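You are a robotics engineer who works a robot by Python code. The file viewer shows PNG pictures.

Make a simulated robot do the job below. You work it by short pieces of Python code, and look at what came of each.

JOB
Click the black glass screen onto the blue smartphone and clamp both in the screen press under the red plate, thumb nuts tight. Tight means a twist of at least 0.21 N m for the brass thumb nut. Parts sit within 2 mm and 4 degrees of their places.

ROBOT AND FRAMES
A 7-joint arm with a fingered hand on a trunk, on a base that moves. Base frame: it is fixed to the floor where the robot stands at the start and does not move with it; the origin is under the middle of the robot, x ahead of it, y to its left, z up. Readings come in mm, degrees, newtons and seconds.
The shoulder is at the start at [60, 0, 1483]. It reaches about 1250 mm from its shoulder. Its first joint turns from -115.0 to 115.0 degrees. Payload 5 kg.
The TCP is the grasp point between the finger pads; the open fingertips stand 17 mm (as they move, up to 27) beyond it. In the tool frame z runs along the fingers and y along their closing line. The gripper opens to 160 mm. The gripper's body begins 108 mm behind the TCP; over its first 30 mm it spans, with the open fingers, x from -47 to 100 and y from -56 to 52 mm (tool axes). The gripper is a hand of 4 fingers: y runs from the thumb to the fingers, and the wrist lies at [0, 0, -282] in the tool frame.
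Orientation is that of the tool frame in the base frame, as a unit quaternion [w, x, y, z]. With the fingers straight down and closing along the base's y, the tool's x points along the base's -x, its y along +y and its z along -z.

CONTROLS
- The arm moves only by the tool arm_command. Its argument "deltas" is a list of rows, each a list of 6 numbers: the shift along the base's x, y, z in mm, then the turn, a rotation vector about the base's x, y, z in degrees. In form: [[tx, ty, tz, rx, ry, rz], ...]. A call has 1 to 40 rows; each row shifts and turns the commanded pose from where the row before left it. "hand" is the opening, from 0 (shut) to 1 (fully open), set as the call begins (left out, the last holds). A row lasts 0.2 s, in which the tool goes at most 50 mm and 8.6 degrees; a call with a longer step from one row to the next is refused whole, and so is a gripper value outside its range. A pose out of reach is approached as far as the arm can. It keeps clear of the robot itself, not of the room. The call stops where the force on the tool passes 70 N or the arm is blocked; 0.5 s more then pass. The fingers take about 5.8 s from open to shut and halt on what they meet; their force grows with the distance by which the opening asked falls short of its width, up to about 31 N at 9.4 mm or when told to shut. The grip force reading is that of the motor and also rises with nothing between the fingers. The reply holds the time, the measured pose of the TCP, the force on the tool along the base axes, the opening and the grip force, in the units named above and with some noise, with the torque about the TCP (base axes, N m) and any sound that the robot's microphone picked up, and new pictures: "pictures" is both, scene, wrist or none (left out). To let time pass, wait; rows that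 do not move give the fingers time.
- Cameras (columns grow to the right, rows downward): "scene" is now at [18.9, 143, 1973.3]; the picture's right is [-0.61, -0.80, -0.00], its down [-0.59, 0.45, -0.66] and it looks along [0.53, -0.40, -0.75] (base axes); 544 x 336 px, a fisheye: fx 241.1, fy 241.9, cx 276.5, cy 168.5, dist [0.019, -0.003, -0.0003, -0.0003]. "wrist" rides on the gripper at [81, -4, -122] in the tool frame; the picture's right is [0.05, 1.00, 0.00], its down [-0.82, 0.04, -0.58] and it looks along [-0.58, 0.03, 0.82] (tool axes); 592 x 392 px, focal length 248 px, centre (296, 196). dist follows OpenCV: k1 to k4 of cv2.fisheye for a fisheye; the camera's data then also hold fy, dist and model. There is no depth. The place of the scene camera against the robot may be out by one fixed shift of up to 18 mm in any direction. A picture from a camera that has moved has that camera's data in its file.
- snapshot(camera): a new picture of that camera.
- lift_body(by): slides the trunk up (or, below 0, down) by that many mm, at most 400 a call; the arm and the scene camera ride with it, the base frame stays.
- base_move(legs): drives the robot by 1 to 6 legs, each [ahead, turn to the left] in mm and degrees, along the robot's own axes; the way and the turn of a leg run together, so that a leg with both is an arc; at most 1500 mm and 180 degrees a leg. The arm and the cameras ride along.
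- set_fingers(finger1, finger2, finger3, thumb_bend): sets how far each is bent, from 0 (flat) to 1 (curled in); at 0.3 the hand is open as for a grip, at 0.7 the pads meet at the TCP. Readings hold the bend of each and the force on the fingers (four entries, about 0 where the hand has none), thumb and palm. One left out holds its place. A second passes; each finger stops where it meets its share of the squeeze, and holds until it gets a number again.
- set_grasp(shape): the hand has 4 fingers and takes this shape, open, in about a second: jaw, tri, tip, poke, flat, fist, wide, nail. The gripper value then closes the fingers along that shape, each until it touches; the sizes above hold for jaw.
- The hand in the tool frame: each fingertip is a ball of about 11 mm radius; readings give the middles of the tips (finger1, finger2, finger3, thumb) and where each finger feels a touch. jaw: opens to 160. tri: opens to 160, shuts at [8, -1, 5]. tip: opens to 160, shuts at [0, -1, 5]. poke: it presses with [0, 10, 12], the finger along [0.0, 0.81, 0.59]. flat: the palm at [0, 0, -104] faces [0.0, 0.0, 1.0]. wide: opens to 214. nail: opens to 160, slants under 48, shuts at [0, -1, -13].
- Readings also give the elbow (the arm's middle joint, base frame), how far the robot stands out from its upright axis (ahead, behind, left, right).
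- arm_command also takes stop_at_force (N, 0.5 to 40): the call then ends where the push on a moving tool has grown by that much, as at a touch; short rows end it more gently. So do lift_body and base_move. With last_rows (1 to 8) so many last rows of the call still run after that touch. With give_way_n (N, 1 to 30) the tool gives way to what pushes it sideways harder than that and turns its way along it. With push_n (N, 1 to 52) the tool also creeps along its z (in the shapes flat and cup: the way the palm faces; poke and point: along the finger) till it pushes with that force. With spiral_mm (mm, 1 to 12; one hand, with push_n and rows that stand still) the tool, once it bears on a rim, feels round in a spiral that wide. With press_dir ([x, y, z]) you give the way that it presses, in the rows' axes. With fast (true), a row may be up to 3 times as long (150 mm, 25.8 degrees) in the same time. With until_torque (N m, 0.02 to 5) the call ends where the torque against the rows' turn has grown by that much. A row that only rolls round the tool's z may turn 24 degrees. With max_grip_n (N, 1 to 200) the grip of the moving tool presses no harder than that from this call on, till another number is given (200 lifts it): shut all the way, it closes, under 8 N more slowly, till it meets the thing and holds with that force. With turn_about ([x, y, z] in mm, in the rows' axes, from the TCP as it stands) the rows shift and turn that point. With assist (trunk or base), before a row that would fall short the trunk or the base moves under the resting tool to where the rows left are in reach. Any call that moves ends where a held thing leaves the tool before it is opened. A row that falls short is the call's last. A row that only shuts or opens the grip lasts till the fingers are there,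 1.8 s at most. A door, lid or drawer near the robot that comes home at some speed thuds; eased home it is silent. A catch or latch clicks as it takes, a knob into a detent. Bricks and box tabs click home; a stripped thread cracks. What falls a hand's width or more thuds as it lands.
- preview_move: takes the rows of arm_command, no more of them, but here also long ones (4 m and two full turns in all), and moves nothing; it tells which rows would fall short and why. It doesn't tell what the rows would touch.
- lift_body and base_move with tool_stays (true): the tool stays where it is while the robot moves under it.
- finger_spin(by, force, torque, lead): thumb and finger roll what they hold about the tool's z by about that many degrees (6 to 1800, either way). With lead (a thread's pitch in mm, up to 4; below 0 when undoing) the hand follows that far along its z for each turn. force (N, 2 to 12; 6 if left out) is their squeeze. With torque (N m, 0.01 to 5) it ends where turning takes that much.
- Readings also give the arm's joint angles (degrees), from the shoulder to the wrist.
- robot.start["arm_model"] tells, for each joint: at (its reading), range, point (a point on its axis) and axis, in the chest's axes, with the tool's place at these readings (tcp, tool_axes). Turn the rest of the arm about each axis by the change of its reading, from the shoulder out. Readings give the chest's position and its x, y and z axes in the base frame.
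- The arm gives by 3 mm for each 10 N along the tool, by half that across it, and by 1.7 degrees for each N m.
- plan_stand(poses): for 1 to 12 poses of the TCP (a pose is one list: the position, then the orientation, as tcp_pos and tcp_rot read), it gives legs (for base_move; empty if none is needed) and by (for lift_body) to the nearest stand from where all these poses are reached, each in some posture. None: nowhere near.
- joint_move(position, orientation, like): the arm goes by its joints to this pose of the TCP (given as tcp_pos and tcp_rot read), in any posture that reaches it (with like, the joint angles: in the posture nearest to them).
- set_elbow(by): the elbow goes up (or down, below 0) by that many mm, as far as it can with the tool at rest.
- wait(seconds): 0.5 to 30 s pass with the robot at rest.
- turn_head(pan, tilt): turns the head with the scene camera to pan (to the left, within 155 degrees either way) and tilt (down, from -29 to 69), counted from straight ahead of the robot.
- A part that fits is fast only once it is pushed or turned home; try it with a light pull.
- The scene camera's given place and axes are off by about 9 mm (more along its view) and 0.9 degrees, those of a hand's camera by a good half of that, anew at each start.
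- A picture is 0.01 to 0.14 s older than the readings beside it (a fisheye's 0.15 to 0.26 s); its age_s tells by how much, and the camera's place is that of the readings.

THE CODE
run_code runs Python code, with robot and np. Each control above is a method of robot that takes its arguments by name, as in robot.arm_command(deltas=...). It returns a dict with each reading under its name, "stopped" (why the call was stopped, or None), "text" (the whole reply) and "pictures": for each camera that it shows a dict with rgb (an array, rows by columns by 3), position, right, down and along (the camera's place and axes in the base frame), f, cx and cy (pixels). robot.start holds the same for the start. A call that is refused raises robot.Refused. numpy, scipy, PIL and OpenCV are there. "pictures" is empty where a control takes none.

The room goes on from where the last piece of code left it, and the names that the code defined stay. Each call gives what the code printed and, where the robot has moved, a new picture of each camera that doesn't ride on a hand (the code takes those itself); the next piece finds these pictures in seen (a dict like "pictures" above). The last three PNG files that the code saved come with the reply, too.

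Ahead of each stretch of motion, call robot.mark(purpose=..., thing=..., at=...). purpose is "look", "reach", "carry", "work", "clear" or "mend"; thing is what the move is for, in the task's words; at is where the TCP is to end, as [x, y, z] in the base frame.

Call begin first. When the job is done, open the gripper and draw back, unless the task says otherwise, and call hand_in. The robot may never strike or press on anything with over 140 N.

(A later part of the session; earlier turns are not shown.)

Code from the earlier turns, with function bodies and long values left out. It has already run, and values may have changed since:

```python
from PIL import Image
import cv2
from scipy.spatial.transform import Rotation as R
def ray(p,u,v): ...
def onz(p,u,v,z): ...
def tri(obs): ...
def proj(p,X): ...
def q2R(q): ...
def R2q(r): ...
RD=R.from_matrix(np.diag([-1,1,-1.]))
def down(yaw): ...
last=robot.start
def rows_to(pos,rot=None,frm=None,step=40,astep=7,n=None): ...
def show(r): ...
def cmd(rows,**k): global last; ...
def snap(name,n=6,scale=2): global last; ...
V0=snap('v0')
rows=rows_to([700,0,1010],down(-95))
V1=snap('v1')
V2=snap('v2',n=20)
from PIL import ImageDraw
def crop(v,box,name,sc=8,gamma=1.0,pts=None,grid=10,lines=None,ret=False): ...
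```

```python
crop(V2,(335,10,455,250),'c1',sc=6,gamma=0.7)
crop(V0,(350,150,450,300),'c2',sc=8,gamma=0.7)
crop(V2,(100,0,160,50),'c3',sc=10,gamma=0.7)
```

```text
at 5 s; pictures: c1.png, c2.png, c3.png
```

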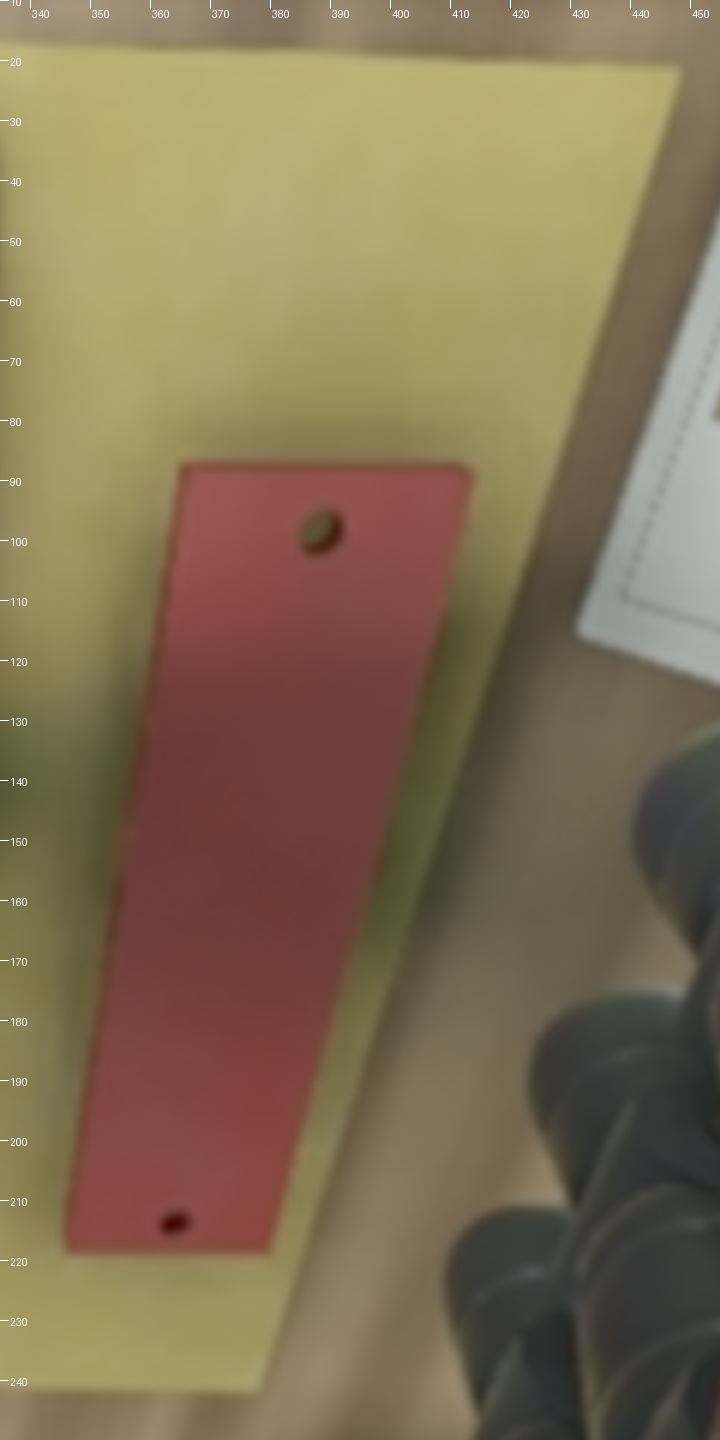

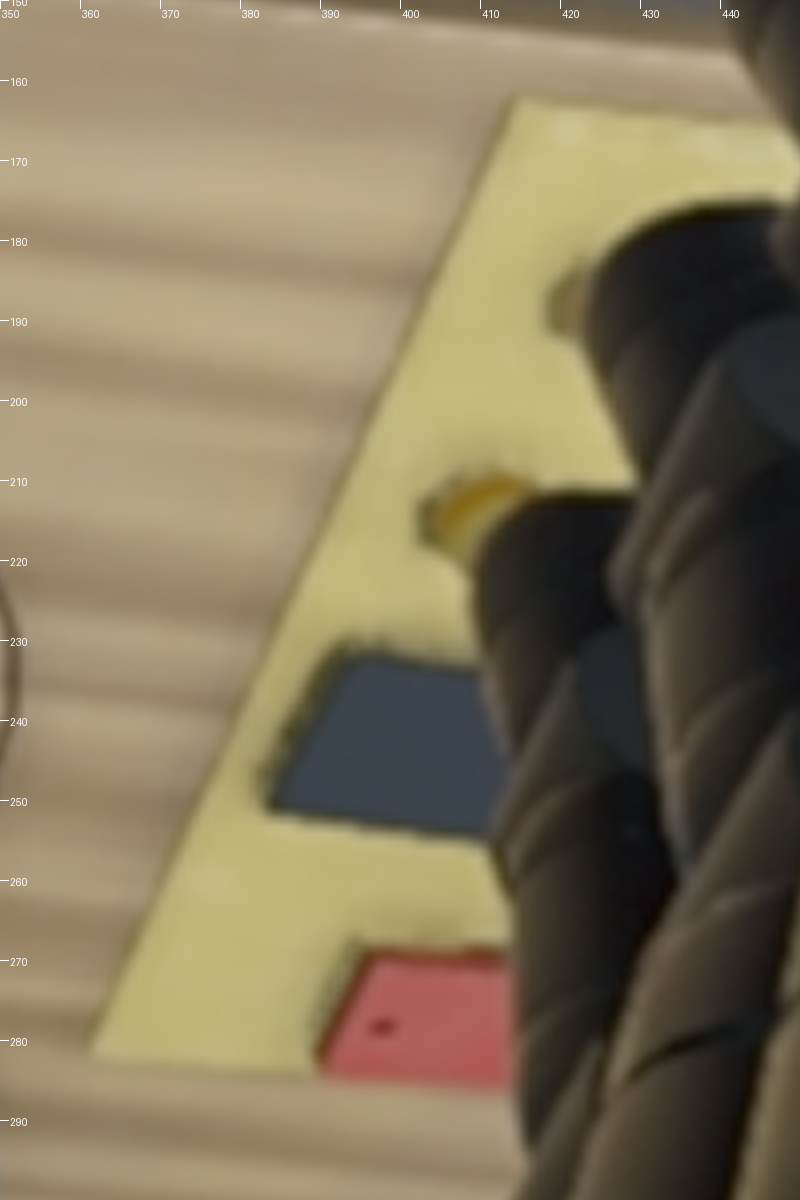

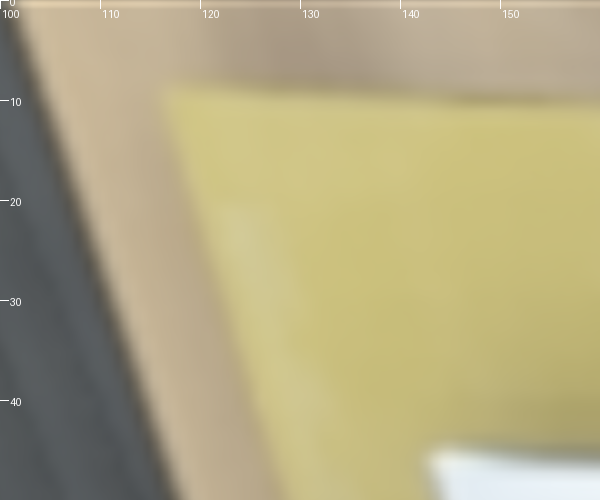

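```python
from scipy.optimize import least_squares
OBS={
'matNR':{'v0':(414.4,162.1),'v1':(190.25,136.6),'v2':(187.4,237.7)},
'matFR':{'v0':(361,281.75),'v1':(381.4,220),'v2':(378.3,242.2)},
'matFL':{'v1':(569.5,22.2),'v2':(448.8,21.2)},
'nutA':{'v1':(226.4,128.1),'v2':(205.1,226.2)},
'nutB':{'v1':(269.6,152.6),'v2':(245.7,230.0)},
'prNR':{'v1':(225.75,81.5),'v2':(186.1,198.6)},
'prFR':{'v1':(295.1,117.4),'v2':(248.9,200.3)},
'studR':{'v1':(262.1,99.5),'v2':(209.7,207.4)},
'holeR':{'v0':(397.9,278.4),'v1':(393.3,182.9),'v2':(364.2,213.8)},
'holeL':{'v1':(489,69),'v2':(388.5,98.7)},
'plFR':{'v0':(390,284.6),'v1':(402.6,194),'v2':(380,219.2)},
'plFL':{'v1':(513.2,70.7),'v2':(414.3,88.3)},
'orNR':{'v1':(384.7,50),'v2':(284.9,129.6)},
'orFR':{'v1':(412,65.9),'v2':(315.5,129.4)},
'scN1':{'v1':(367,71.4),'v2':(281.5,149.4)},
'scF1':{'v1':(401.3,89.9),'v2':(319.4,148.4)},
'scN2':{'v1':(388,35),'v2':(279.75,119.4)},
'scF2':{'v1':(423.9,56.1),'v2':(320.5,118.4)},
'scF3':{'v1':(448.7,18.2),'v2':(321.5,84.4)},
'gNR':{'v1':(237.25,66.75),'v2':(186.4,188.1)},
'gFR':{'v1':(298.1,99.1),'v2':(241.9,189.4)},
}
VW={'v0':V0,'v1':V1,'v2':V2}
def camR(v):
    M=np.stack([v['right'],v['down'],v['along']],1);U,_,Vt=np.linalg.svd(M);return U@Vt
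def corr(v,he,dv=np.zeros(6)):
    M=camR(v);o=dict(v)
    o['position']=np.array(v['position'])+M@he[:3]+dv[:3]
    M2=R.from_rotvec(dv[3:],degrees=True).as_matrix()@M@R.from_rotvec(he[3:6],degrees=True).as_matrix()
    o['right'],o['down'],o['along']=M2.T
    o['cx']=v['cx']-0.5;o['cy']=v['cy']-0.5;o['f']=v['f']*(1+he[6]/100)
    return o
def BA(extra=None,verbose=True):
    global HE,PT,CV
    names=list(OBS);vn=list(VW)
    X0=np.array([tri([(VW[k],*uv) for k,uv in OBS[n].items()])[0] for n in names])
    def unpack(x): return x[:7],x[7:7+6*len(vn)].reshape(-1,6),x[7+6*len(vn):].reshape(-1,3)
    def res(x):
        he,dv,X=unpack(x);cv={k:corr(VW[k],he,dv[i]) for i,k in enumerate(vn)}
        r=[he[:3]/3.5,he[3:6]/0.4,he[6:]/0.5,(dv[:,:3]/0.35).ravel(),(dv[:,3:]/0.08).ravel()]
        for i,n in enumerate(names):
            for k,uv in OBS[n].items(): r.append((proj(cv[k],X[i])[0]-uv)/0.35)
        P=dict(zip(names,X))
        for grp in GROUPS:
            zs=np.array([P[g][2] for g in grp if g in P]);r.append((zs-zs.mean())/0.15)
        if extra: r.append(np.array(extra(P,he,cv)))
        return np.concatenate(r)
    s=least_squares(res,np.r_[np.zeros(7+6*len(vn)),X0.ravel()],loss='soft_l1',f_scale=2)
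    he,dv,X=unpack(s.x);C=np.linalg.inv(s.jac.T@s.jac);sd=np.sqrt(np.diag(C));sh,_,sX=unpack(sd)
    HE=he;PT=dict(zip(names,X));CV={k:corr(VW[k],he,dv[i]) for i,k in enumerate(vn)}
    print('cost',s.cost,'he',he,'sd',sh);print(dv)
    if verbose:
        for i,n in enumerate(names): print(n,X[i],sX[i],[np.round(proj(CV[k],X[i])[0]-uv,1).tolist() for k,uv in OBS[n].items()])
GROUPS=[['matNR','matFR','matFL','matNL'],['nutA','nutB'],['prNR','prFR','prNL','prFL'],['holeR','holeL','plFR','plFL'],['orNR','orFR','orNL','orFL'],['scN1','scF1','scN2','scF2','scF3','scN3','scN4','scF4'],['gNR','gFR','gNL','gFL'],['studR','studL']]
BA()
```

```text
cost 7.189716099507627 he [-2.74 -2.41 -1.67 -0.27 -0.35 -0.07 -0.06] sd [2.49 3.11 3.36 0.14 0.2  0.25 0.47]
[[ 0.06 -0.02  0.08  0.01 -0.06 -0.03]
 [-0.18  0.1  -0.05  0.02  0.08  0.  ]
 [ 0.12 -0.08 -0.02 -0.01 -0.04  0.02]]
matNR [ 484.5  -243.53  798.5 ] [2.13 1.85 4.4 ] [[0.0, 0.0], [-0.0, -0.0], [0.0, 0.1]]
matFR [ 842.57 -268.7   798.52] [1.29 1.29 4.4 ] [[-0.2, 0.1], [0.1, -0.1], [-0.1, -0.1]]
matFL [866.22  72.69 798.51] [2.53 2.91 4.4 ] [[-0.1, -0.1], [0.1, 0.1]]
nutA [ 532.91 -202.42  813.33] [2.07 2.   4.62] [[-0.0, -0.0], [0.0, 0.0]]
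nutB [ 601.33 -213.94  813.34] [1.68 1.8  4.62] [[-0.0, -0.0], [0.0, 0.0]]
prNR [ 517.09 -143.7   811.86] [2.3  2.15 4.55] [[-0.1, -0.0], [0.1, -0.0]]
prFR [ 615.94 -150.97  811.85] [1.79 1.88 4.55] [[0.1, 0.0], [-0.1, 0.0]]
studR [ 567.13 -135.95  847.06] [2.07 2.06 4.49] [[-0.1, -0.3], [0.3, 0.2]]
holeR [ 803.06 -185.52  812.83] [1.34 1.52 4.41] [[0.0, -0.1], [-0.0, -0.1], [0.1, 0.1]]
holeL [810.29  -2.28 812.84] [2.06 2.43 4.41] [[-0.1, -0.0], [0.1, -0.1]]
plFR [ 830.77 -197.95  812.82] [1.36 1.5  4.41] [[0.1, 0.2], [-0.1, 0.1], [-0.1, -0.1]]
plFL [839.     8.23 812.82] [2.14 2.51 4.41] [[-0.0, -0.2], [0.1, 0.2]]
orNR [681.02 -35.7  814.67] [2.   2.24 4.39] [[0.1, 0.1], [-0.1, -0.0]]
orFR [721.09 -36.76 814.68] [1.92 2.21 4.39] [[-0.0, 0.1], [-0.1, -0.2]]
scN1 [674.49 -63.39 814.53] [1.91 2.11 4.35] [[0.1, 0.2], [-0.2, -0.2]]
scF1 [726.48 -64.23 814.52] [1.79 2.07 4.35] [[0.2, 0.1], [-0.2, 0.0]]
scN2 [675.6  -21.92 814.54] [2.07 2.31 4.35] [[-0.1, 0.0], [0.1, -0.1]]
scF2 [727.37 -22.69 814.53] [1.96 2.28 4.35] [[0.0, 0.1], [-0.1, -0.1]]
scF3 [727.83  17.43 814.53] [2.14 2.5  4.35] [[0.0, -0.0], [-0.0, 0.1]]
gNR [ 526.66 -120.48  817.11] [2.31 2.19 4.5 ] [[-0.1, -0.1], [0.2, 0.0]]
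gFR [ 609.63 -126.01  817.09] [1.9  1.96 4.5 ] [[0.1, 0.1], [-0.2, -0.0]]
at 5 s; pictures: none, as the robot has not moved
```

```python
from scipy.ndimage import map_coordinates, gaussian_filter1d
from scipy.spatial import ConvexHull
def rrect(cx,cy,yaw,L,W,r,z,n=6):
    # long axis along base y turned by yaw
    P=[]
    for sx,sy,a0 in ((1,1,0),(-1,1,90),(-1,-1,180),(1,-1,270)):
        for a in np.radians(np.linspace(a0,a0+90,n)):
            P.append([sx*(W/2-r)+r*np.cos(a),sy*(L/2-r)+r*np.sin(a)])
    P=np.array(P);c,s=np.cos(np.radians(yaw)),np.sin(np.radians(yaw))
    return np.c_[cx+c*P[:,0]-s*P[:,1],cy+s*P[:,0]+c*P[:,1],np.full(len(P),z)]
def hull(v,X):
    u=proj(v,X);return u[ConvexHull(u).vertices]
def sdist(H,pts):
    A=H;B=np.roll(H,-1,0);E=B-A;l=np.linalg.norm(E,axis=1);ok=l>1e-6;A=A[ok];E=E[ok]/l[ok,None];N=np.c_[E[:,1],-E[:,0]]
    return ((pts[:,None,:]-A[None])*N[None]).sum(2).max(1)
def edges(v,H,feat=None,rng=3,sp=1.5,mask=None,minc=3):
    img=v['rgb'] if feat is None else feat(v['rgb'])[...,None]
    Hc=np.vstack([H,H[:1]]);s=np.r_[0,np.cumsum(np.linalg.norm(np.diff(Hc,axis=0),axis=1))]
    f=lambda t:np.array([np.interp(t%s[-1],s,Hc[:,0]),np.interp(t%s[-1],s,Hc[:,1])])
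    out=[];ts=np.arange(-rng-2,rng+2.01,0.1)
    for t in np.arange(0,s[-1],sp):
        p_=f(t);e=f(t+0.7)-f(t-0.7);e/=np.linalg.norm(e);n=np.array([e[1],-e[0]])
        if not(4<p_[0]<587 and 4<p_[1]<387): continue
        if mask is not None and not mask(p_): continue
        q=p_[None]+ts[:,None]*n[None]
        pr=np.stack([map_coordinates(img[...,c],[q[:,1],q[:,0]],order=1,mode='nearest') for c in range(img.shape[2])],1)
        g=gaussian_filter1d(pr,5,axis=0,order=1)*10
        g=np.linalg.norm(g,axis=1) if feat is None else g[:,0]
        i=20+np.argmax(g[20:-20])
        if i in (20,len(g)-21) or g[i]<minc: continue
        out.append(q[i])
    return np.array(out)
def fit(model,x0,vs,prior=None,feat=None,its=(4,2.5,1.5),masks=None,minc=3):
    x=np.array(x0,float);x0=x.copy()
    for rng in its:
        E=[edges(v,hull(v,model(x)),feat,rng,mask=None if masks is None else masks[i],minc=minc) for i,v in enumerate(vs)]
        def res(x):
            r=[sdist(hull(v,model(x)),e)/0.3 for v,e in zip(vs,E) if len(e)]
            if prior is not None: r.append((x-x0)/np.array(prior))
            return np.concatenate(r)
        s=least_squares(res,x,loss='cauchy',diff_step=None,x_scale=1.0,jac='3-point');x=s.x
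    sd=np.sqrt(np.diag(np.linalg.pinv(s.jac.T@s.jac)))
    print('fit',x,'sd',sd,'rms',np.round(np.median(np.abs(s.fun))*0.3,2),[len(e) for e in E])
    return x,E
prism=lambda x:np.vstack([rrect(*x[:6],x[6]),rrect(*x[:6],x[6]-x[7])])
yel=lambda a:(a[...,0]+a[...,1])/2-a[...,2]
lum=lambda a:a.mean(2)
print(tri([(CV['v1'],384.5,119.5),(CV['v2'],322.5,172.5)]),tri([(CV['v1'],325,191.5),(CV['v2'],309.5,239.8),(CV['v0'],382.5,251.5)]),tri([(CV['v1'],292,173.5),(CV['v2'],273,236.8)]))
```

```text
(array([ 732.19, -105.93,  808.22]), [0.47, 0.47]) (array([ 711.82, -246.98,  808.54]), [0.39, 0.43, 0.14]) (array([ 646.67, -235.92,  809.72]), [0.11, 0.11])
at 5 s; pictures: none, as the robot has not moved
```

```python
vs=[CV['v1'],CV['v2']]
SC,E=fit(prism,[689.5,-171,-8.5,141,65,4,809,3],vs+[CV['v0']],prior=[10,10,5,10,10,3,10,5],feat=yel,masks=[None,None,lambda p:p[0]<405])
ims=[crop(CV['v1'],(285,85,395,200),'',sc=6,gamma=.6,lines=[hull(CV['v1'],prism(SC))],ret=True),crop(CV['v2'],(260,160,335,250),'',sc=7,gamma=.6,lines=[hull(CV['v2'],prism(SC))],ret=True)]
def side(ims,name):
    o=Image.new('RGB',(sum(i.width for i in ims),max(i.height for i in ims)));x=0
    for i in ims: o.paste(i,(x,0));x+=i.width
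    o.save(name+'.png')
side(ims,'c1')
PH,E=fit(prism,[701.7,-2.5,-1,147,71,8,815,8],vs,prior=[10,10,5,10,10,3,10,5],feat=yel)
side([crop(CV['v1'],(350,0,480,110),'',sc=6,gamma=.8,lines=[hull(CV['v1'],prism(PH))],ret=True),crop(CV['v2'],(255,20,345,170),'',sc=6,gamma=.8,lines=[hull(CV['v2'],prism(PH))],ret=True)],'c2')
grn=lambda a:a[...,1]-a[...,0]
PL,E=fit(prism,[806.7,-94,-2.3,206,56,0.3,813,6],vs+[CV['v0']],prior=[10,10,5,10,10,.1,10,5],feat=grn,masks=[lambda p:not(p[0]>432 and p[1]>122),None,lambda p:p[0]<408])
crop(CV['v0'],(375,200,425,295),'c3',sc=12,gamma=.6)
```

```text
fit [ 689.91 -171.22   -7.96  144.61   66.72    6.8   808.57   -0.  ] sd [0.09 0.16 0.06 0.31 0.21 0.35 0.3  0.77] rms 0.11 [181, 144, 29]
fit [701.53  -2.39  -0.96 149.51  72.28   8.95 815.12   3.5 ] sd [0.04 0.04 0.04 0.09 0.1  0.23 0.18 0.38] rms 0.1 [168, 243]
fit [806.58 -93.96  -2.34 206.35  57.     0.34 812.5    7.25] sd [0.09 0.09 0.03 0.21 0.2  0.12 0.23 0.36] rms 0.11 [239, 235, 31]
at 5 s; pictures: c1.png, c2.png, c3.png
```

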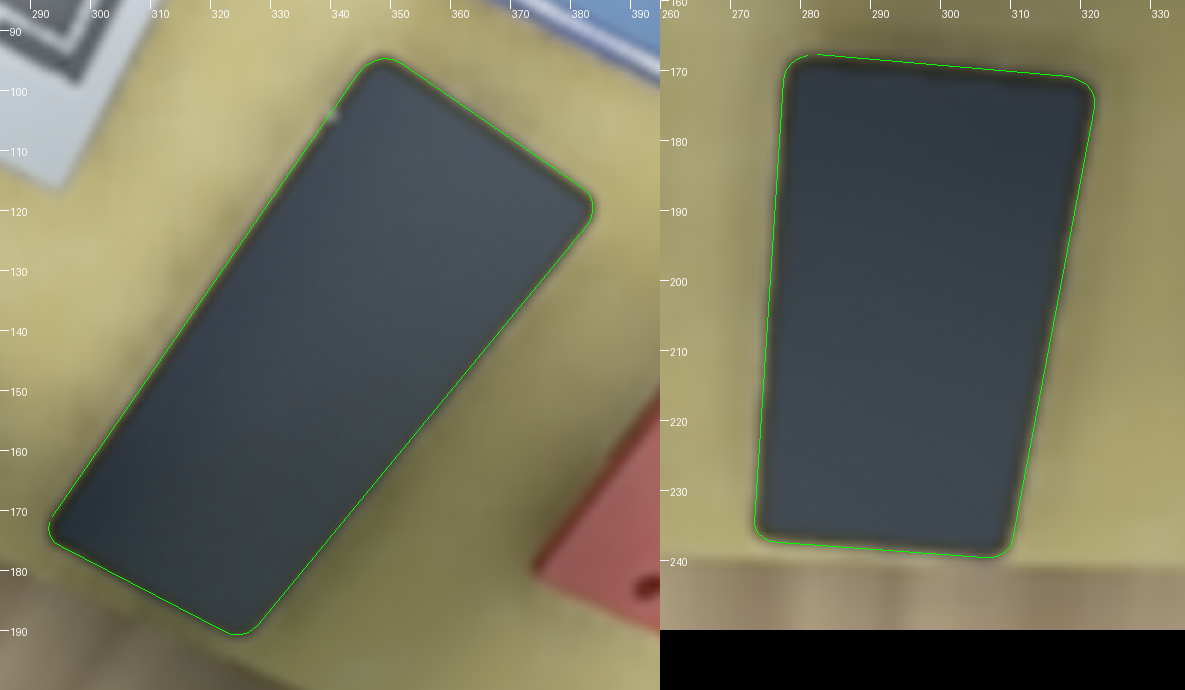

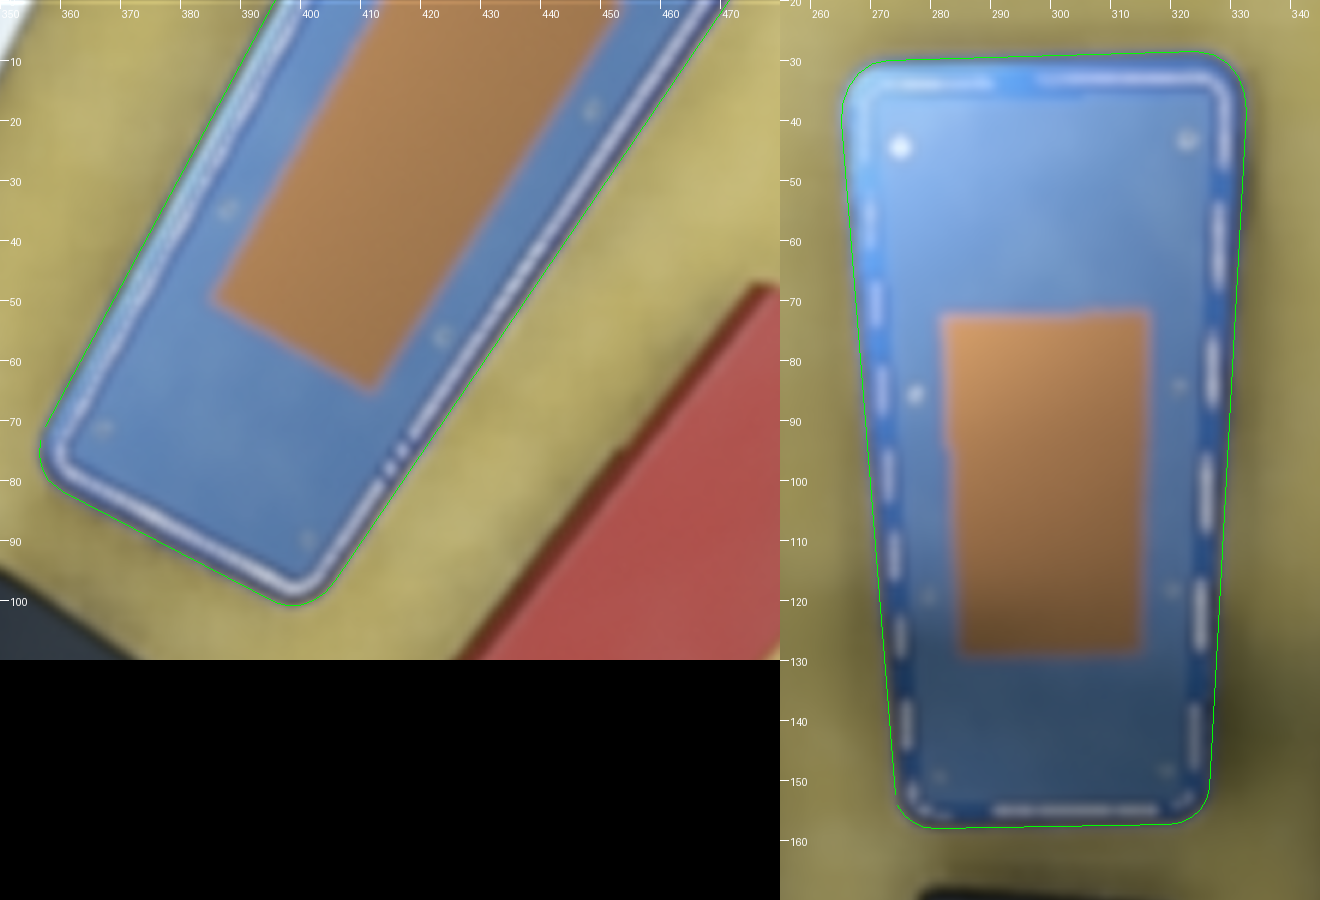

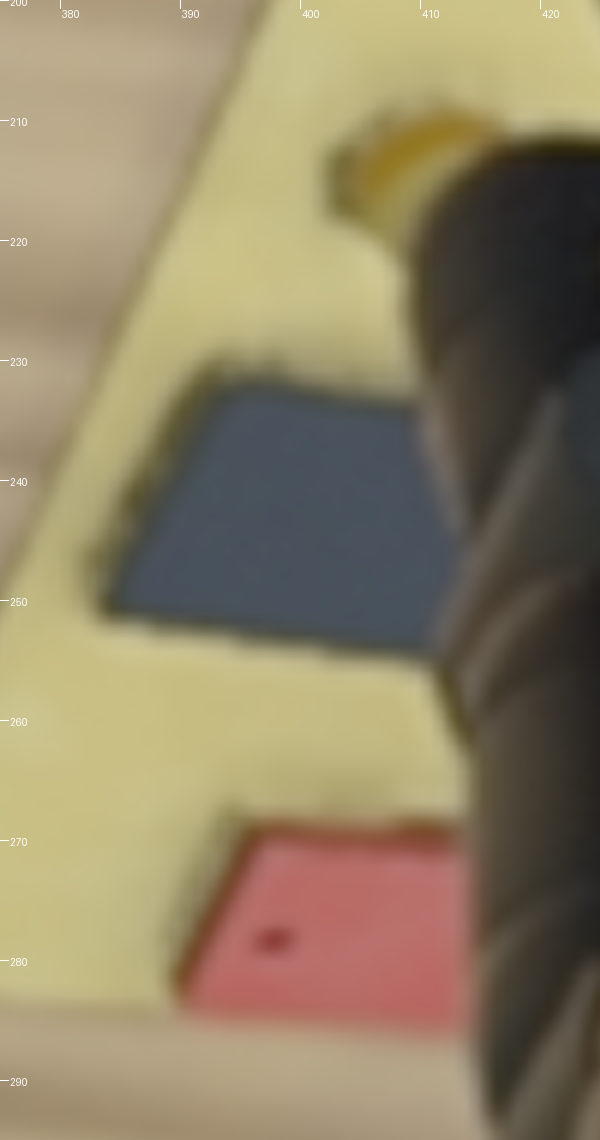

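```python
def caminfo(v,r):
    rot=q2R(r['tcp_rot']);return rot.inv().apply(v['position']-np.array(r['tcp_pos'])),(rot.inv()*R.from_matrix(camR(v))).as_rotvec(degrees=True)
print(caminfo(V0,robot.start),caminfo(V2,last))
CI=[caminfo(V0,robot.start),caminfo(V2,last)]
robot.mark(purpose='reach',thing='black glass screen',at=[690.7,-171.3,827])
cmd(rows_to([690.7,-171.3,885],down(-98),n=12),hand=0.52)
V3=snap('v3',n=12);VW['v3']=V3
CI.append(caminfo(V3,last));print(CI[-1]);print(last['fingertips'],last['bend'])
c3=corr(V3,HE)
crop(V3,(150,0,450,300),'c1',sc=4,gamma=.6,lines=[hull(c3,prism(SC))],grid=20)
```

```text
(array([  80.6 ,   -4.74, -121.89]), array([-28.17, -26.64,  84.08])) (array([  81.49,   -3.76, -122.02]), array([-28.17, -26.83,  84.02]))
t 7.8 stop: None pos [689.0, -171.0, 885.9] eul [ -0.1    0.24 -97.54] F [0.0, -0.2, 0.1] T [0.01, -0.01, 0.01] w 83.3 gf 0.0 ff [0.0, 0.0, 0.0, 0.0, 0.0, 0.1]
   extra {"joints allow a turn about the tool's z of": [230.0, -220.0]}
(array([  82.18,   -3.56, -122.95]), array([-28.03, -26.71,  84.07]))
[[29.5, 51.9, 6.4], [0.7, 51.2, 6.3], [-29.9, 52.2, 5.8], [0.1, -55.4, 4.0]] [0.49, 0.49, 0.49, 0.49]
at 8 s; pictures: scene, v3.png, c1.png
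```

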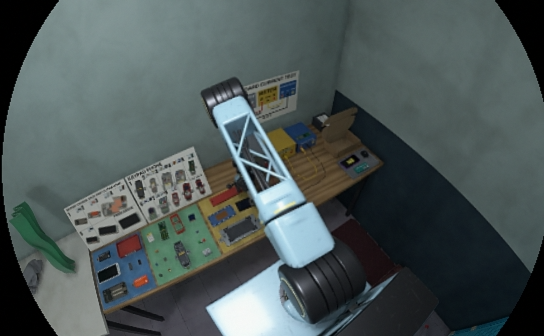

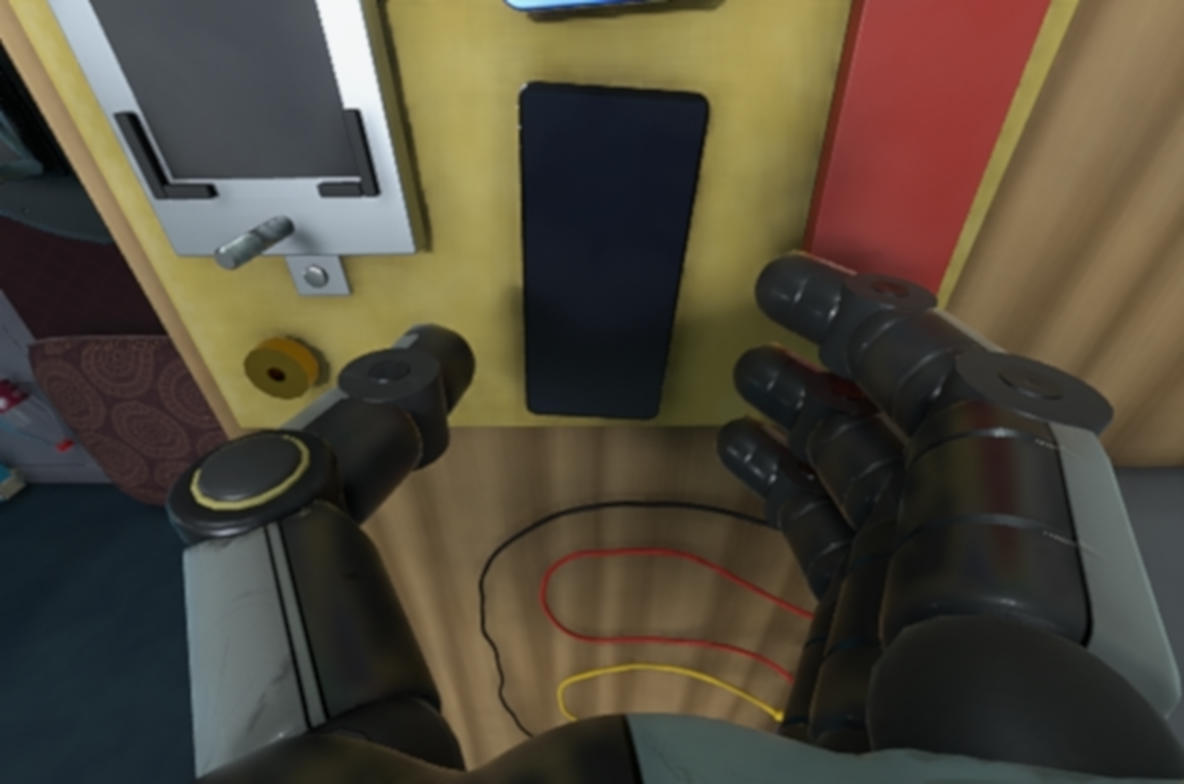

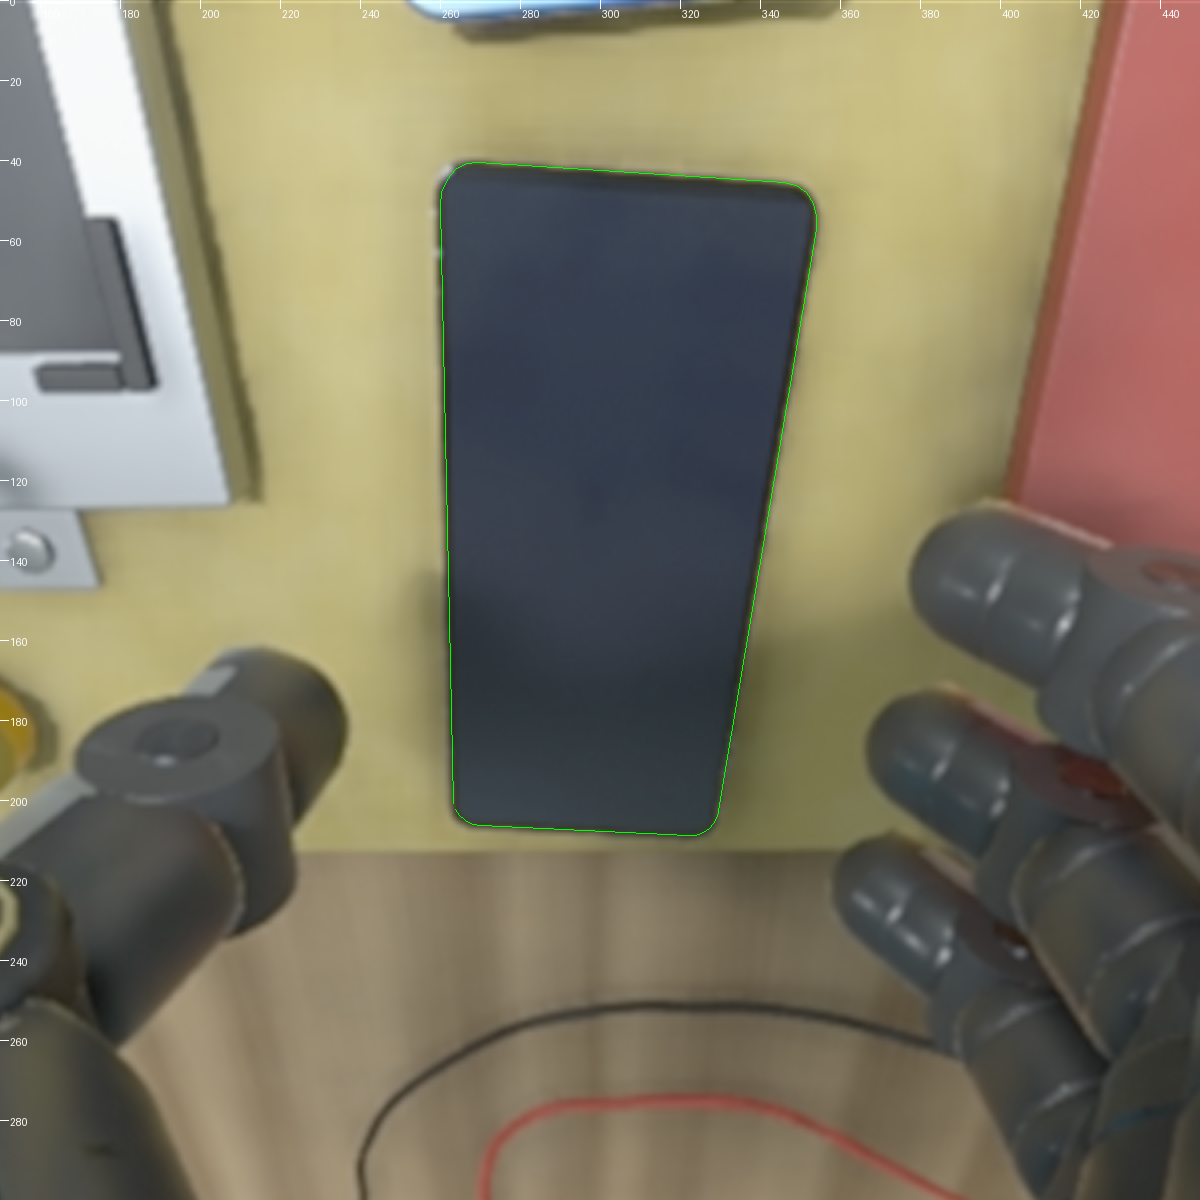

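```python
crop(V3,(45,40,225,225),'c1',sc=6,gamma=.7)
# camera in tool frame
Cp=np.mean([c[0] for c in CI],0);Cr=R.from_rotvec([c[1] for c in CI],degrees=True).mean()
print(Cp,Cr.as_matrix().T.round(4).tolist())
Cp=np.array([81.2,-4.05,-122.1])
def toolcam():
    M=Cr.as_matrix();return dict(position=Cp,right=M[:,0],down=M[:,1],along=M[:,2],f=247.5,cx=296.,cy=196.)
def tcp_of(v):
    rot=R.from_matrix(camR(v))*Cr.inv();return np.array(v['position'])-rot.apply(Cp),rot
def sphere(c,r,n=400):
    i=np.arange(n)+.5;ph=np.arccos(1-2*i/n);th=np.pi*(1+5**.5)*i
    return np.array(c)+r*np.c_[np.cos(th)*np.sin(ph),np.sin(th)*np.sin(ph),np.cos(ph)]
tc=corr(toolcam(),HE)
tips=[[30,51.8,6.2],[0,51.8,6.2],[-30,51.8,6.2],[0,-55,3.8]]
crop(V3,(180,110,430,250),'c2',sc=6,gamma=.6,lines=[hull(tc,sphere(t,r)) for t,r in zip(tips,(11,11,11,13))])
tips=[[30,90.2,6.2],[0,90.2,6.2],[-30,90.2,6.2],[0,-91.8,3.5]]
crop(V2,(120,110,500,250),'c3',sc=4,gamma=.6,lines=[hull(tc,sphere(t,r)) for t,r in zip(tips,(11,11,11,13))])
```

```text
[  81.42   -4.02 -122.29] [[0.0514, 0.9987, 0.0002], [-0.8154, 0.0421, -0.5773], [-0.5766, 0.0296, 0.8165]]
at 8 s; pictures: c1.png, c2.png, c3.png
```

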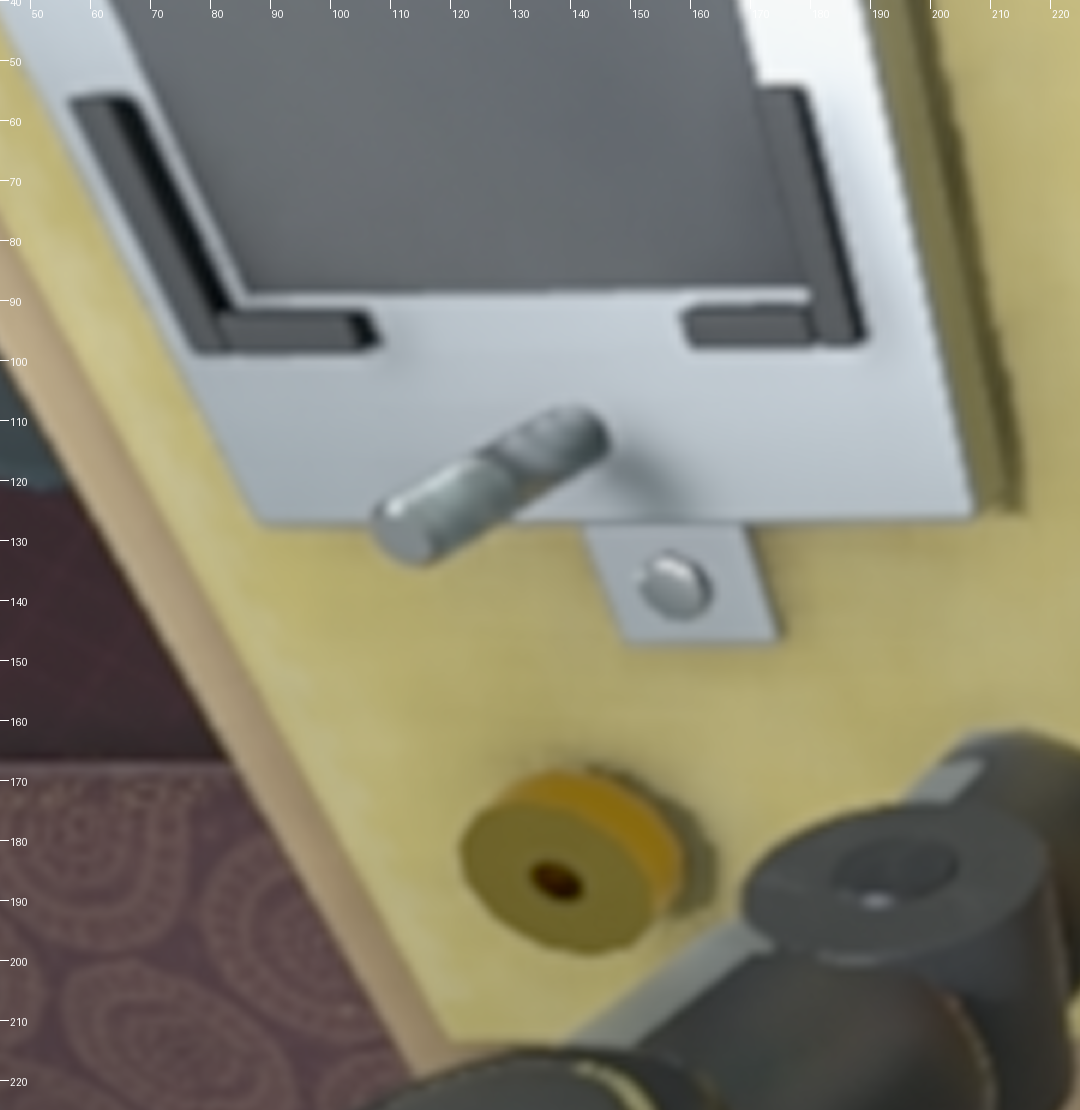

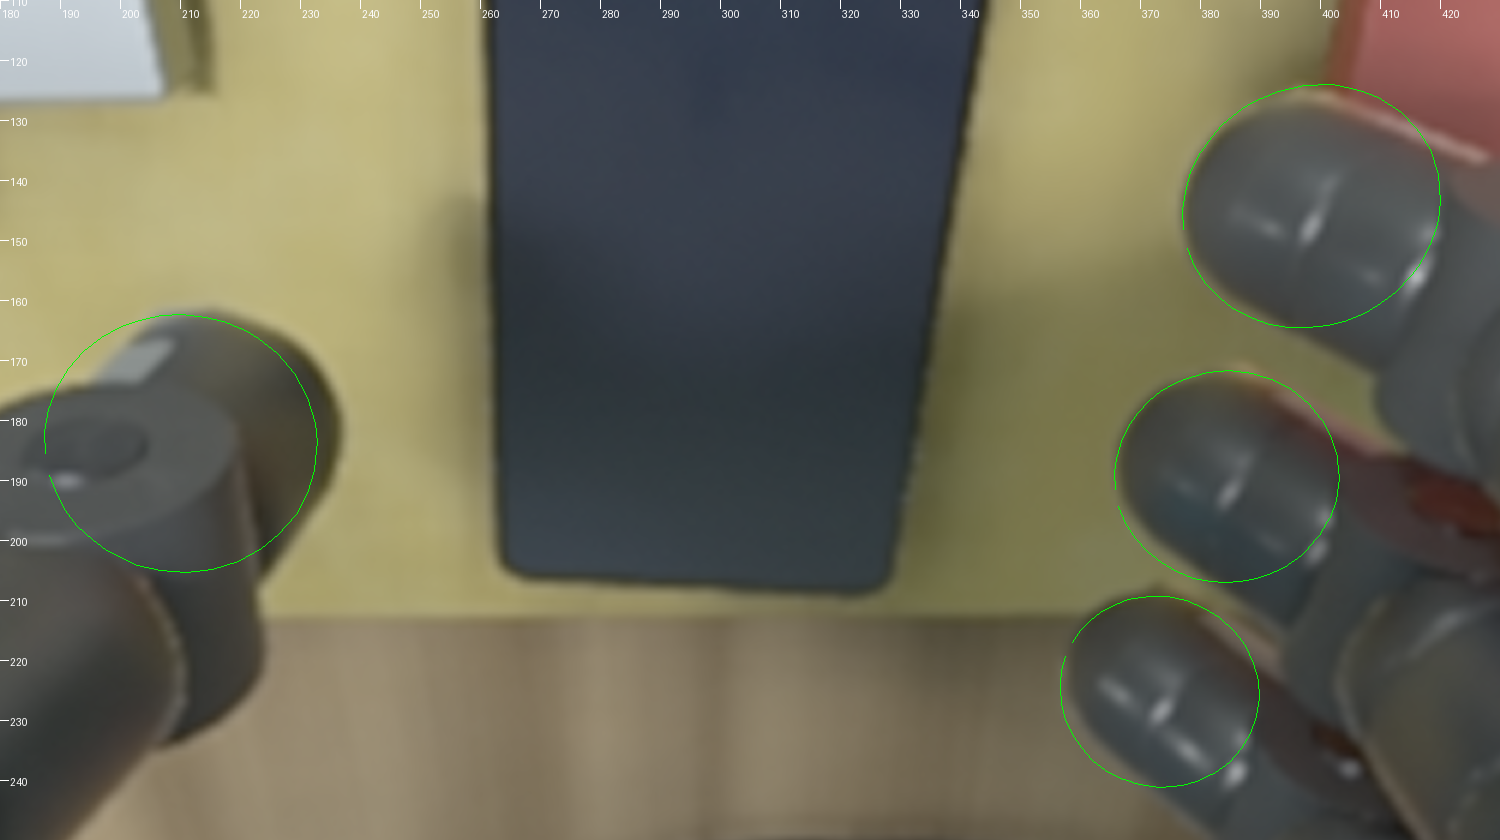

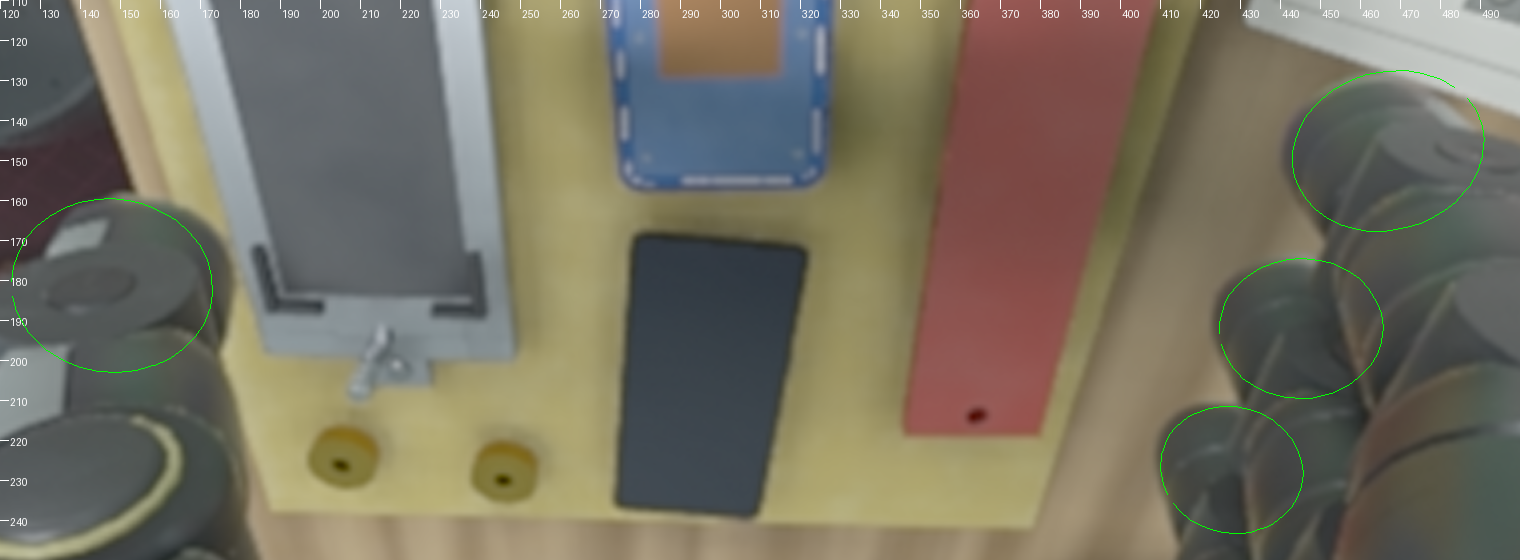

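```python
def add(vn,box,sc,d):
    for n,(a,b) in d.items(): OBS.setdefault(n,{})[vn]=(box[0]+a/sc,box[1]+b/sc)
add('v3',(45,40),6,dict(matNR=(450,1040),nutA=(556,882),prNR=(259,527),prFR=(976,518),studR=(405,536),gNR=(195,355),gFR=(856,347)))
OBS['boltR']={'v1':(180+631/8,30+613/8),'v3':(45+672/6,40+586/6)}
OBS['tabFR']={'v1':(180+671/8,30+696/8),'v2':(175+476/9,155+464/9),'v3':(45+780/6,40+643/6)}
OBS['padNR']={'v1':(180+519/8,30+266/8),'v2':(175+143/9,155+255/9),'v3':(45+249/6,40+294/6)}
TIPE=[]
for v,tips in ((V3,[[30,51.7,6.2],[0,51.7,6.2],[-30,51.7,6.2],[0,-54.6,3.8]]),(V0,[[30,90.2,6.2],[0,90.2,6.2],[-30,90.2,6.2],[0,-91.8,3.5]])):
    for t,r in zip(tips,(11,11,11,13)):
        c=proj(tc,np.array(t,float))[0];sg=np.sign(t[1])
        sh=np.array([3.5,-1]) if sg<0 else np.array([0,0])
        e=edges(v,hull(tc,sphere(t,r))+sh,lum,rng=3.5,sp=3,mask=lambda p:-(p[0]-c[0]-sh[0])*sg>0.55*np.linalg.norm(p-c-sh) and p[1]-c[1]<6)
        TIPE.append((np.array(t,float),r,e))
def tipres(P,he,cv):
    c=corr(toolcam(),he);out=[]
    for t,r,e in TIPE:
        d=np.c_[(e[:,0]-c['cx'])/c['f'],(e[:,1]-c['cy'])/c['f'],np.ones(len(e))]@np.array([c['right'],c['down'],c['along']]);d/=np.linalg.norm(d,axis=1)[:,None]
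        out+=list((np.linalg.norm(np.cross(t-c['position'],d),axis=1)-r)/1.5)
    return out
BA(tipres)
print((np.array(tipres(None,HE,None))*1.5).round(1))
vs=[CV['v1'],CV['v2'],CV['v3']]
SC,E=fit(prism,[689.5,-171,-8,144,66,5,PT['matNR'][2]+11,2],vs,prior=[10,10,5,10,10,3,10,5],feat=lum)
print(tcp_of(V3)[0],(tcp_of(V3)[1]*RD.inv()).as_euler('xyz',degrees=True))
```

```text
cost 18.13439654186812 he [-4.08 -1.25 -5.42 -0.25 -0.31 -0.17 -0.43] sd [0.43 0.53 0.93 0.13 0.1  0.14 0.45]
[[-0.01  0.05  0.07  0.04 -0.03  0.  ]
 [-0.18  0.12 -0.07  0.03  0.08 -0.  ]
 [-0.09 -0.11  0.03 -0.01  0.01  0.02]
 [ 0.3  -0.06 -0.04 -0.02 -0.04 -0.  ]]
matNR [ 482.16 -243.32  801.67] [0.98 0.9  0.98] [[0.1, -0.1], [-0.0, 0.1], [0.2, -0.1], [-0.1, 0.1]]
matFR [ 841.96 -267.8   801.68] [0.89 0.93 1.  ] [[-0.2, 0.1], [0.1, -0.0], [-0.1, -0.1]]
matFL [864.9   74.89 801.67] [1.08 1.04 1.  ] [[-0.1, -0.1], [0.1, 0.1]]
nutA [ 530.84 -201.47  817.31] [0.92 0.87 1.26] [[-0.0, -0.0], [0.1, 0.0], [-0.0, 0.0]]
nutB [ 599.48 -212.87  817.31] [0.72 0.92 1.28] [[0.0, -0.0], [0.0, 0.0]]
prNR [ 514.96 -142.67  815.84] [0.91 0.8  1.12] [[-0.1, -0.0], [0.2, 0.0], [-0.0, 0.0]]
prFR [ 614.   -149.36  815.85] [0.56 0.72 1.13] [[0.2, -0.2], [-0.2, -0.1], [0.1, 0.2]]
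studR [ 565.33 -133.78  853.99] [0.7  0.69 1.02] [[0.1, -0.4], [-0.3, 0.9], [0.2, -0.1]]
holeR [ 802.07 -184.31  816.1 ] [0.72 0.86 1.13] [[0.0, -0.1], [-0.0, -0.1], [0.1, 0.1]]
holeL [808.93  -0.41 816.11] [0.8  0.89 1.13] [[-0.1, -0.0], [0.1, -0.1]]
plFR [ 829.93 -196.73  816.09] [0.79 0.9  1.13] [[0.1, 0.2], [-0.1, 0.1], [-0.1, -0.1]]
plFL [837.71  10.18 816.09] [0.89 0.92 1.13] [[-0.0, -0.2], [0.1, 0.2]]
orNR [679.21 -34.2  818.  ] [0.61 0.83 1.14] [[0.1, 0.1], [-0.1, -0.0]]
orFR [719.44 -35.17 818.01] [0.65 0.83 1.14] [[0.0, 0.2], [-0.1, -0.2]]
scN1 [672.71 -61.99 817.84] [0.59 0.81 0.97] [[0.0, 0.2], [-0.2, -0.2]]
scF1 [724.91 -62.72 817.82] [0.64 0.81 0.97] [[0.2, 0.1], [-0.2, -0.0]]
scN2 [673.75 -20.39 817.84] [0.61 0.84 0.97] [[-0.1, 0.0], [0.1, -0.1]]
scF2 [725.73 -21.05 817.83] [0.65 0.84 0.97] [[0.0, 0.1], [-0.1, -0.1]]
scF3 [726.12  19.17 817.82] [0.68 0.88 0.97] [[0.1, -0.0], [-0.0, 0.1]]
gNR [ 524.51 -119.28  821.35] [0.85 0.79 1.04] [[-0.2, -0.2], [0.2, 0.1], [0.1, -0.0]]
gFR [ 607.58 -124.84  821.32] [0.56 0.7  1.05] [[0.1, 0.2], [-0.4, 0.2], [0.1, -0.1]]
boltR [ 563.3  -158.31  807.68] [0.83 0.8  1.41] [[-0.0, 0.0], [-0.0, -0.0]]
tabFR [ 574.17 -169.63  804.85] [0.78 0.83 1.42] [[0.0, -0.3], [0.2, 0.0], [-0.0, 0.2]]
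padNR [ 531.42 -113.54  816.59] [0.84 0.8  1.12] [[-0.2, 0.4], [0.2, -0.2], [-0.1, -0.2]]
[-0.2 -0.1 -0.1 -0.2 -0.3 -0.3 -0.3 -0.5 -0.2 -0.4 -0.5 -0.3 -0.2 -0.3 -0.4 -0.4 -0.5 -0.4 -0.5  1.6 -0.2 -1.1 -0.8 -0.8 -0.8 -0.5 -0.4 -0.2 -0.2 -0.3 -0.2
 -0.1 -0.  -0.2 -0.3 -0.3  0.1  0.1  0.3  0.3  0.4  0.5  0.2  0.1 -0.   0.4  0.2  0.   0.4  0.3  0.  -0.1  0.3  0.4  0.2  0.2  0.4  0.2  0.2  0.1 -0.   0.1
  0.1  0.2  0.2  0.2  0.1  0.2  0.3  0.3]
fit [ 688.6  -170.49   -7.97  146.65   68.22    6.51  811.37   -0.  ] sd [0.02 0.1  0.03 0.2  0.09 0.18 0.52 1.1 ] rms 0.1 [183, 146, 322]
[ 689.52 -169.93  886.66] [ -0.15   0.31 -97.56]
at 8 s; pictures: none, as the robot has not moved
```

```python
def here():
    return tcp_of(robot.snapshot(camera='wrist')['pictures']['wrist'])
def where():
    p_,r_=here();print('  TCP',p_,(r_*RD.inv()).as_euler('xyz',degrees=True));return p_,r_
def path(wps,frm=None):
    cur=here() if frm is None else frm;rows=[]
    for wp in wps:
        pos,rot=wp[0],wp[1];kw=wp[2] if len(wp)>2 else {}
        rot=cur[1] if rot is None else rot
        rows+=rows_to(pos,rot,frm=cur,**kw);cur=(np.array(pos,float),rot)
    return rows
cmd(path([([689.0,-170.5,845],down(-98),dict(step=22)),([689.0,-170.5,826],None,dict(step=10))]))
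where()
V4=snap('v4',n=8)
c4=corr(V4,HE)
crop(V4,(150,0,450,300),'c1',sc=4,gamma=.6,lines=[hull(c4,prism(SC))],grid=20)
```

```text
t 8.9 stop: None pos [688.8, -169.9, 825.5] eul [  0.24   0.1  -98.19] F [-0.1, 0.4, -1.0] T [0.01, 0.01, 0.01] w 83.3 gf 0.1 ff [0.1, 0.1, 0.1, 0.0, 0.1, 0.0]
   extra {"joints allow a turn about the tool's z of": [230.0, -220.0]}
  TCP [ 688.3  -170.39  825.69] [  0.28   0.03 -98.07]
at 9 s; pictures: scene, v4.png, c1.png
```

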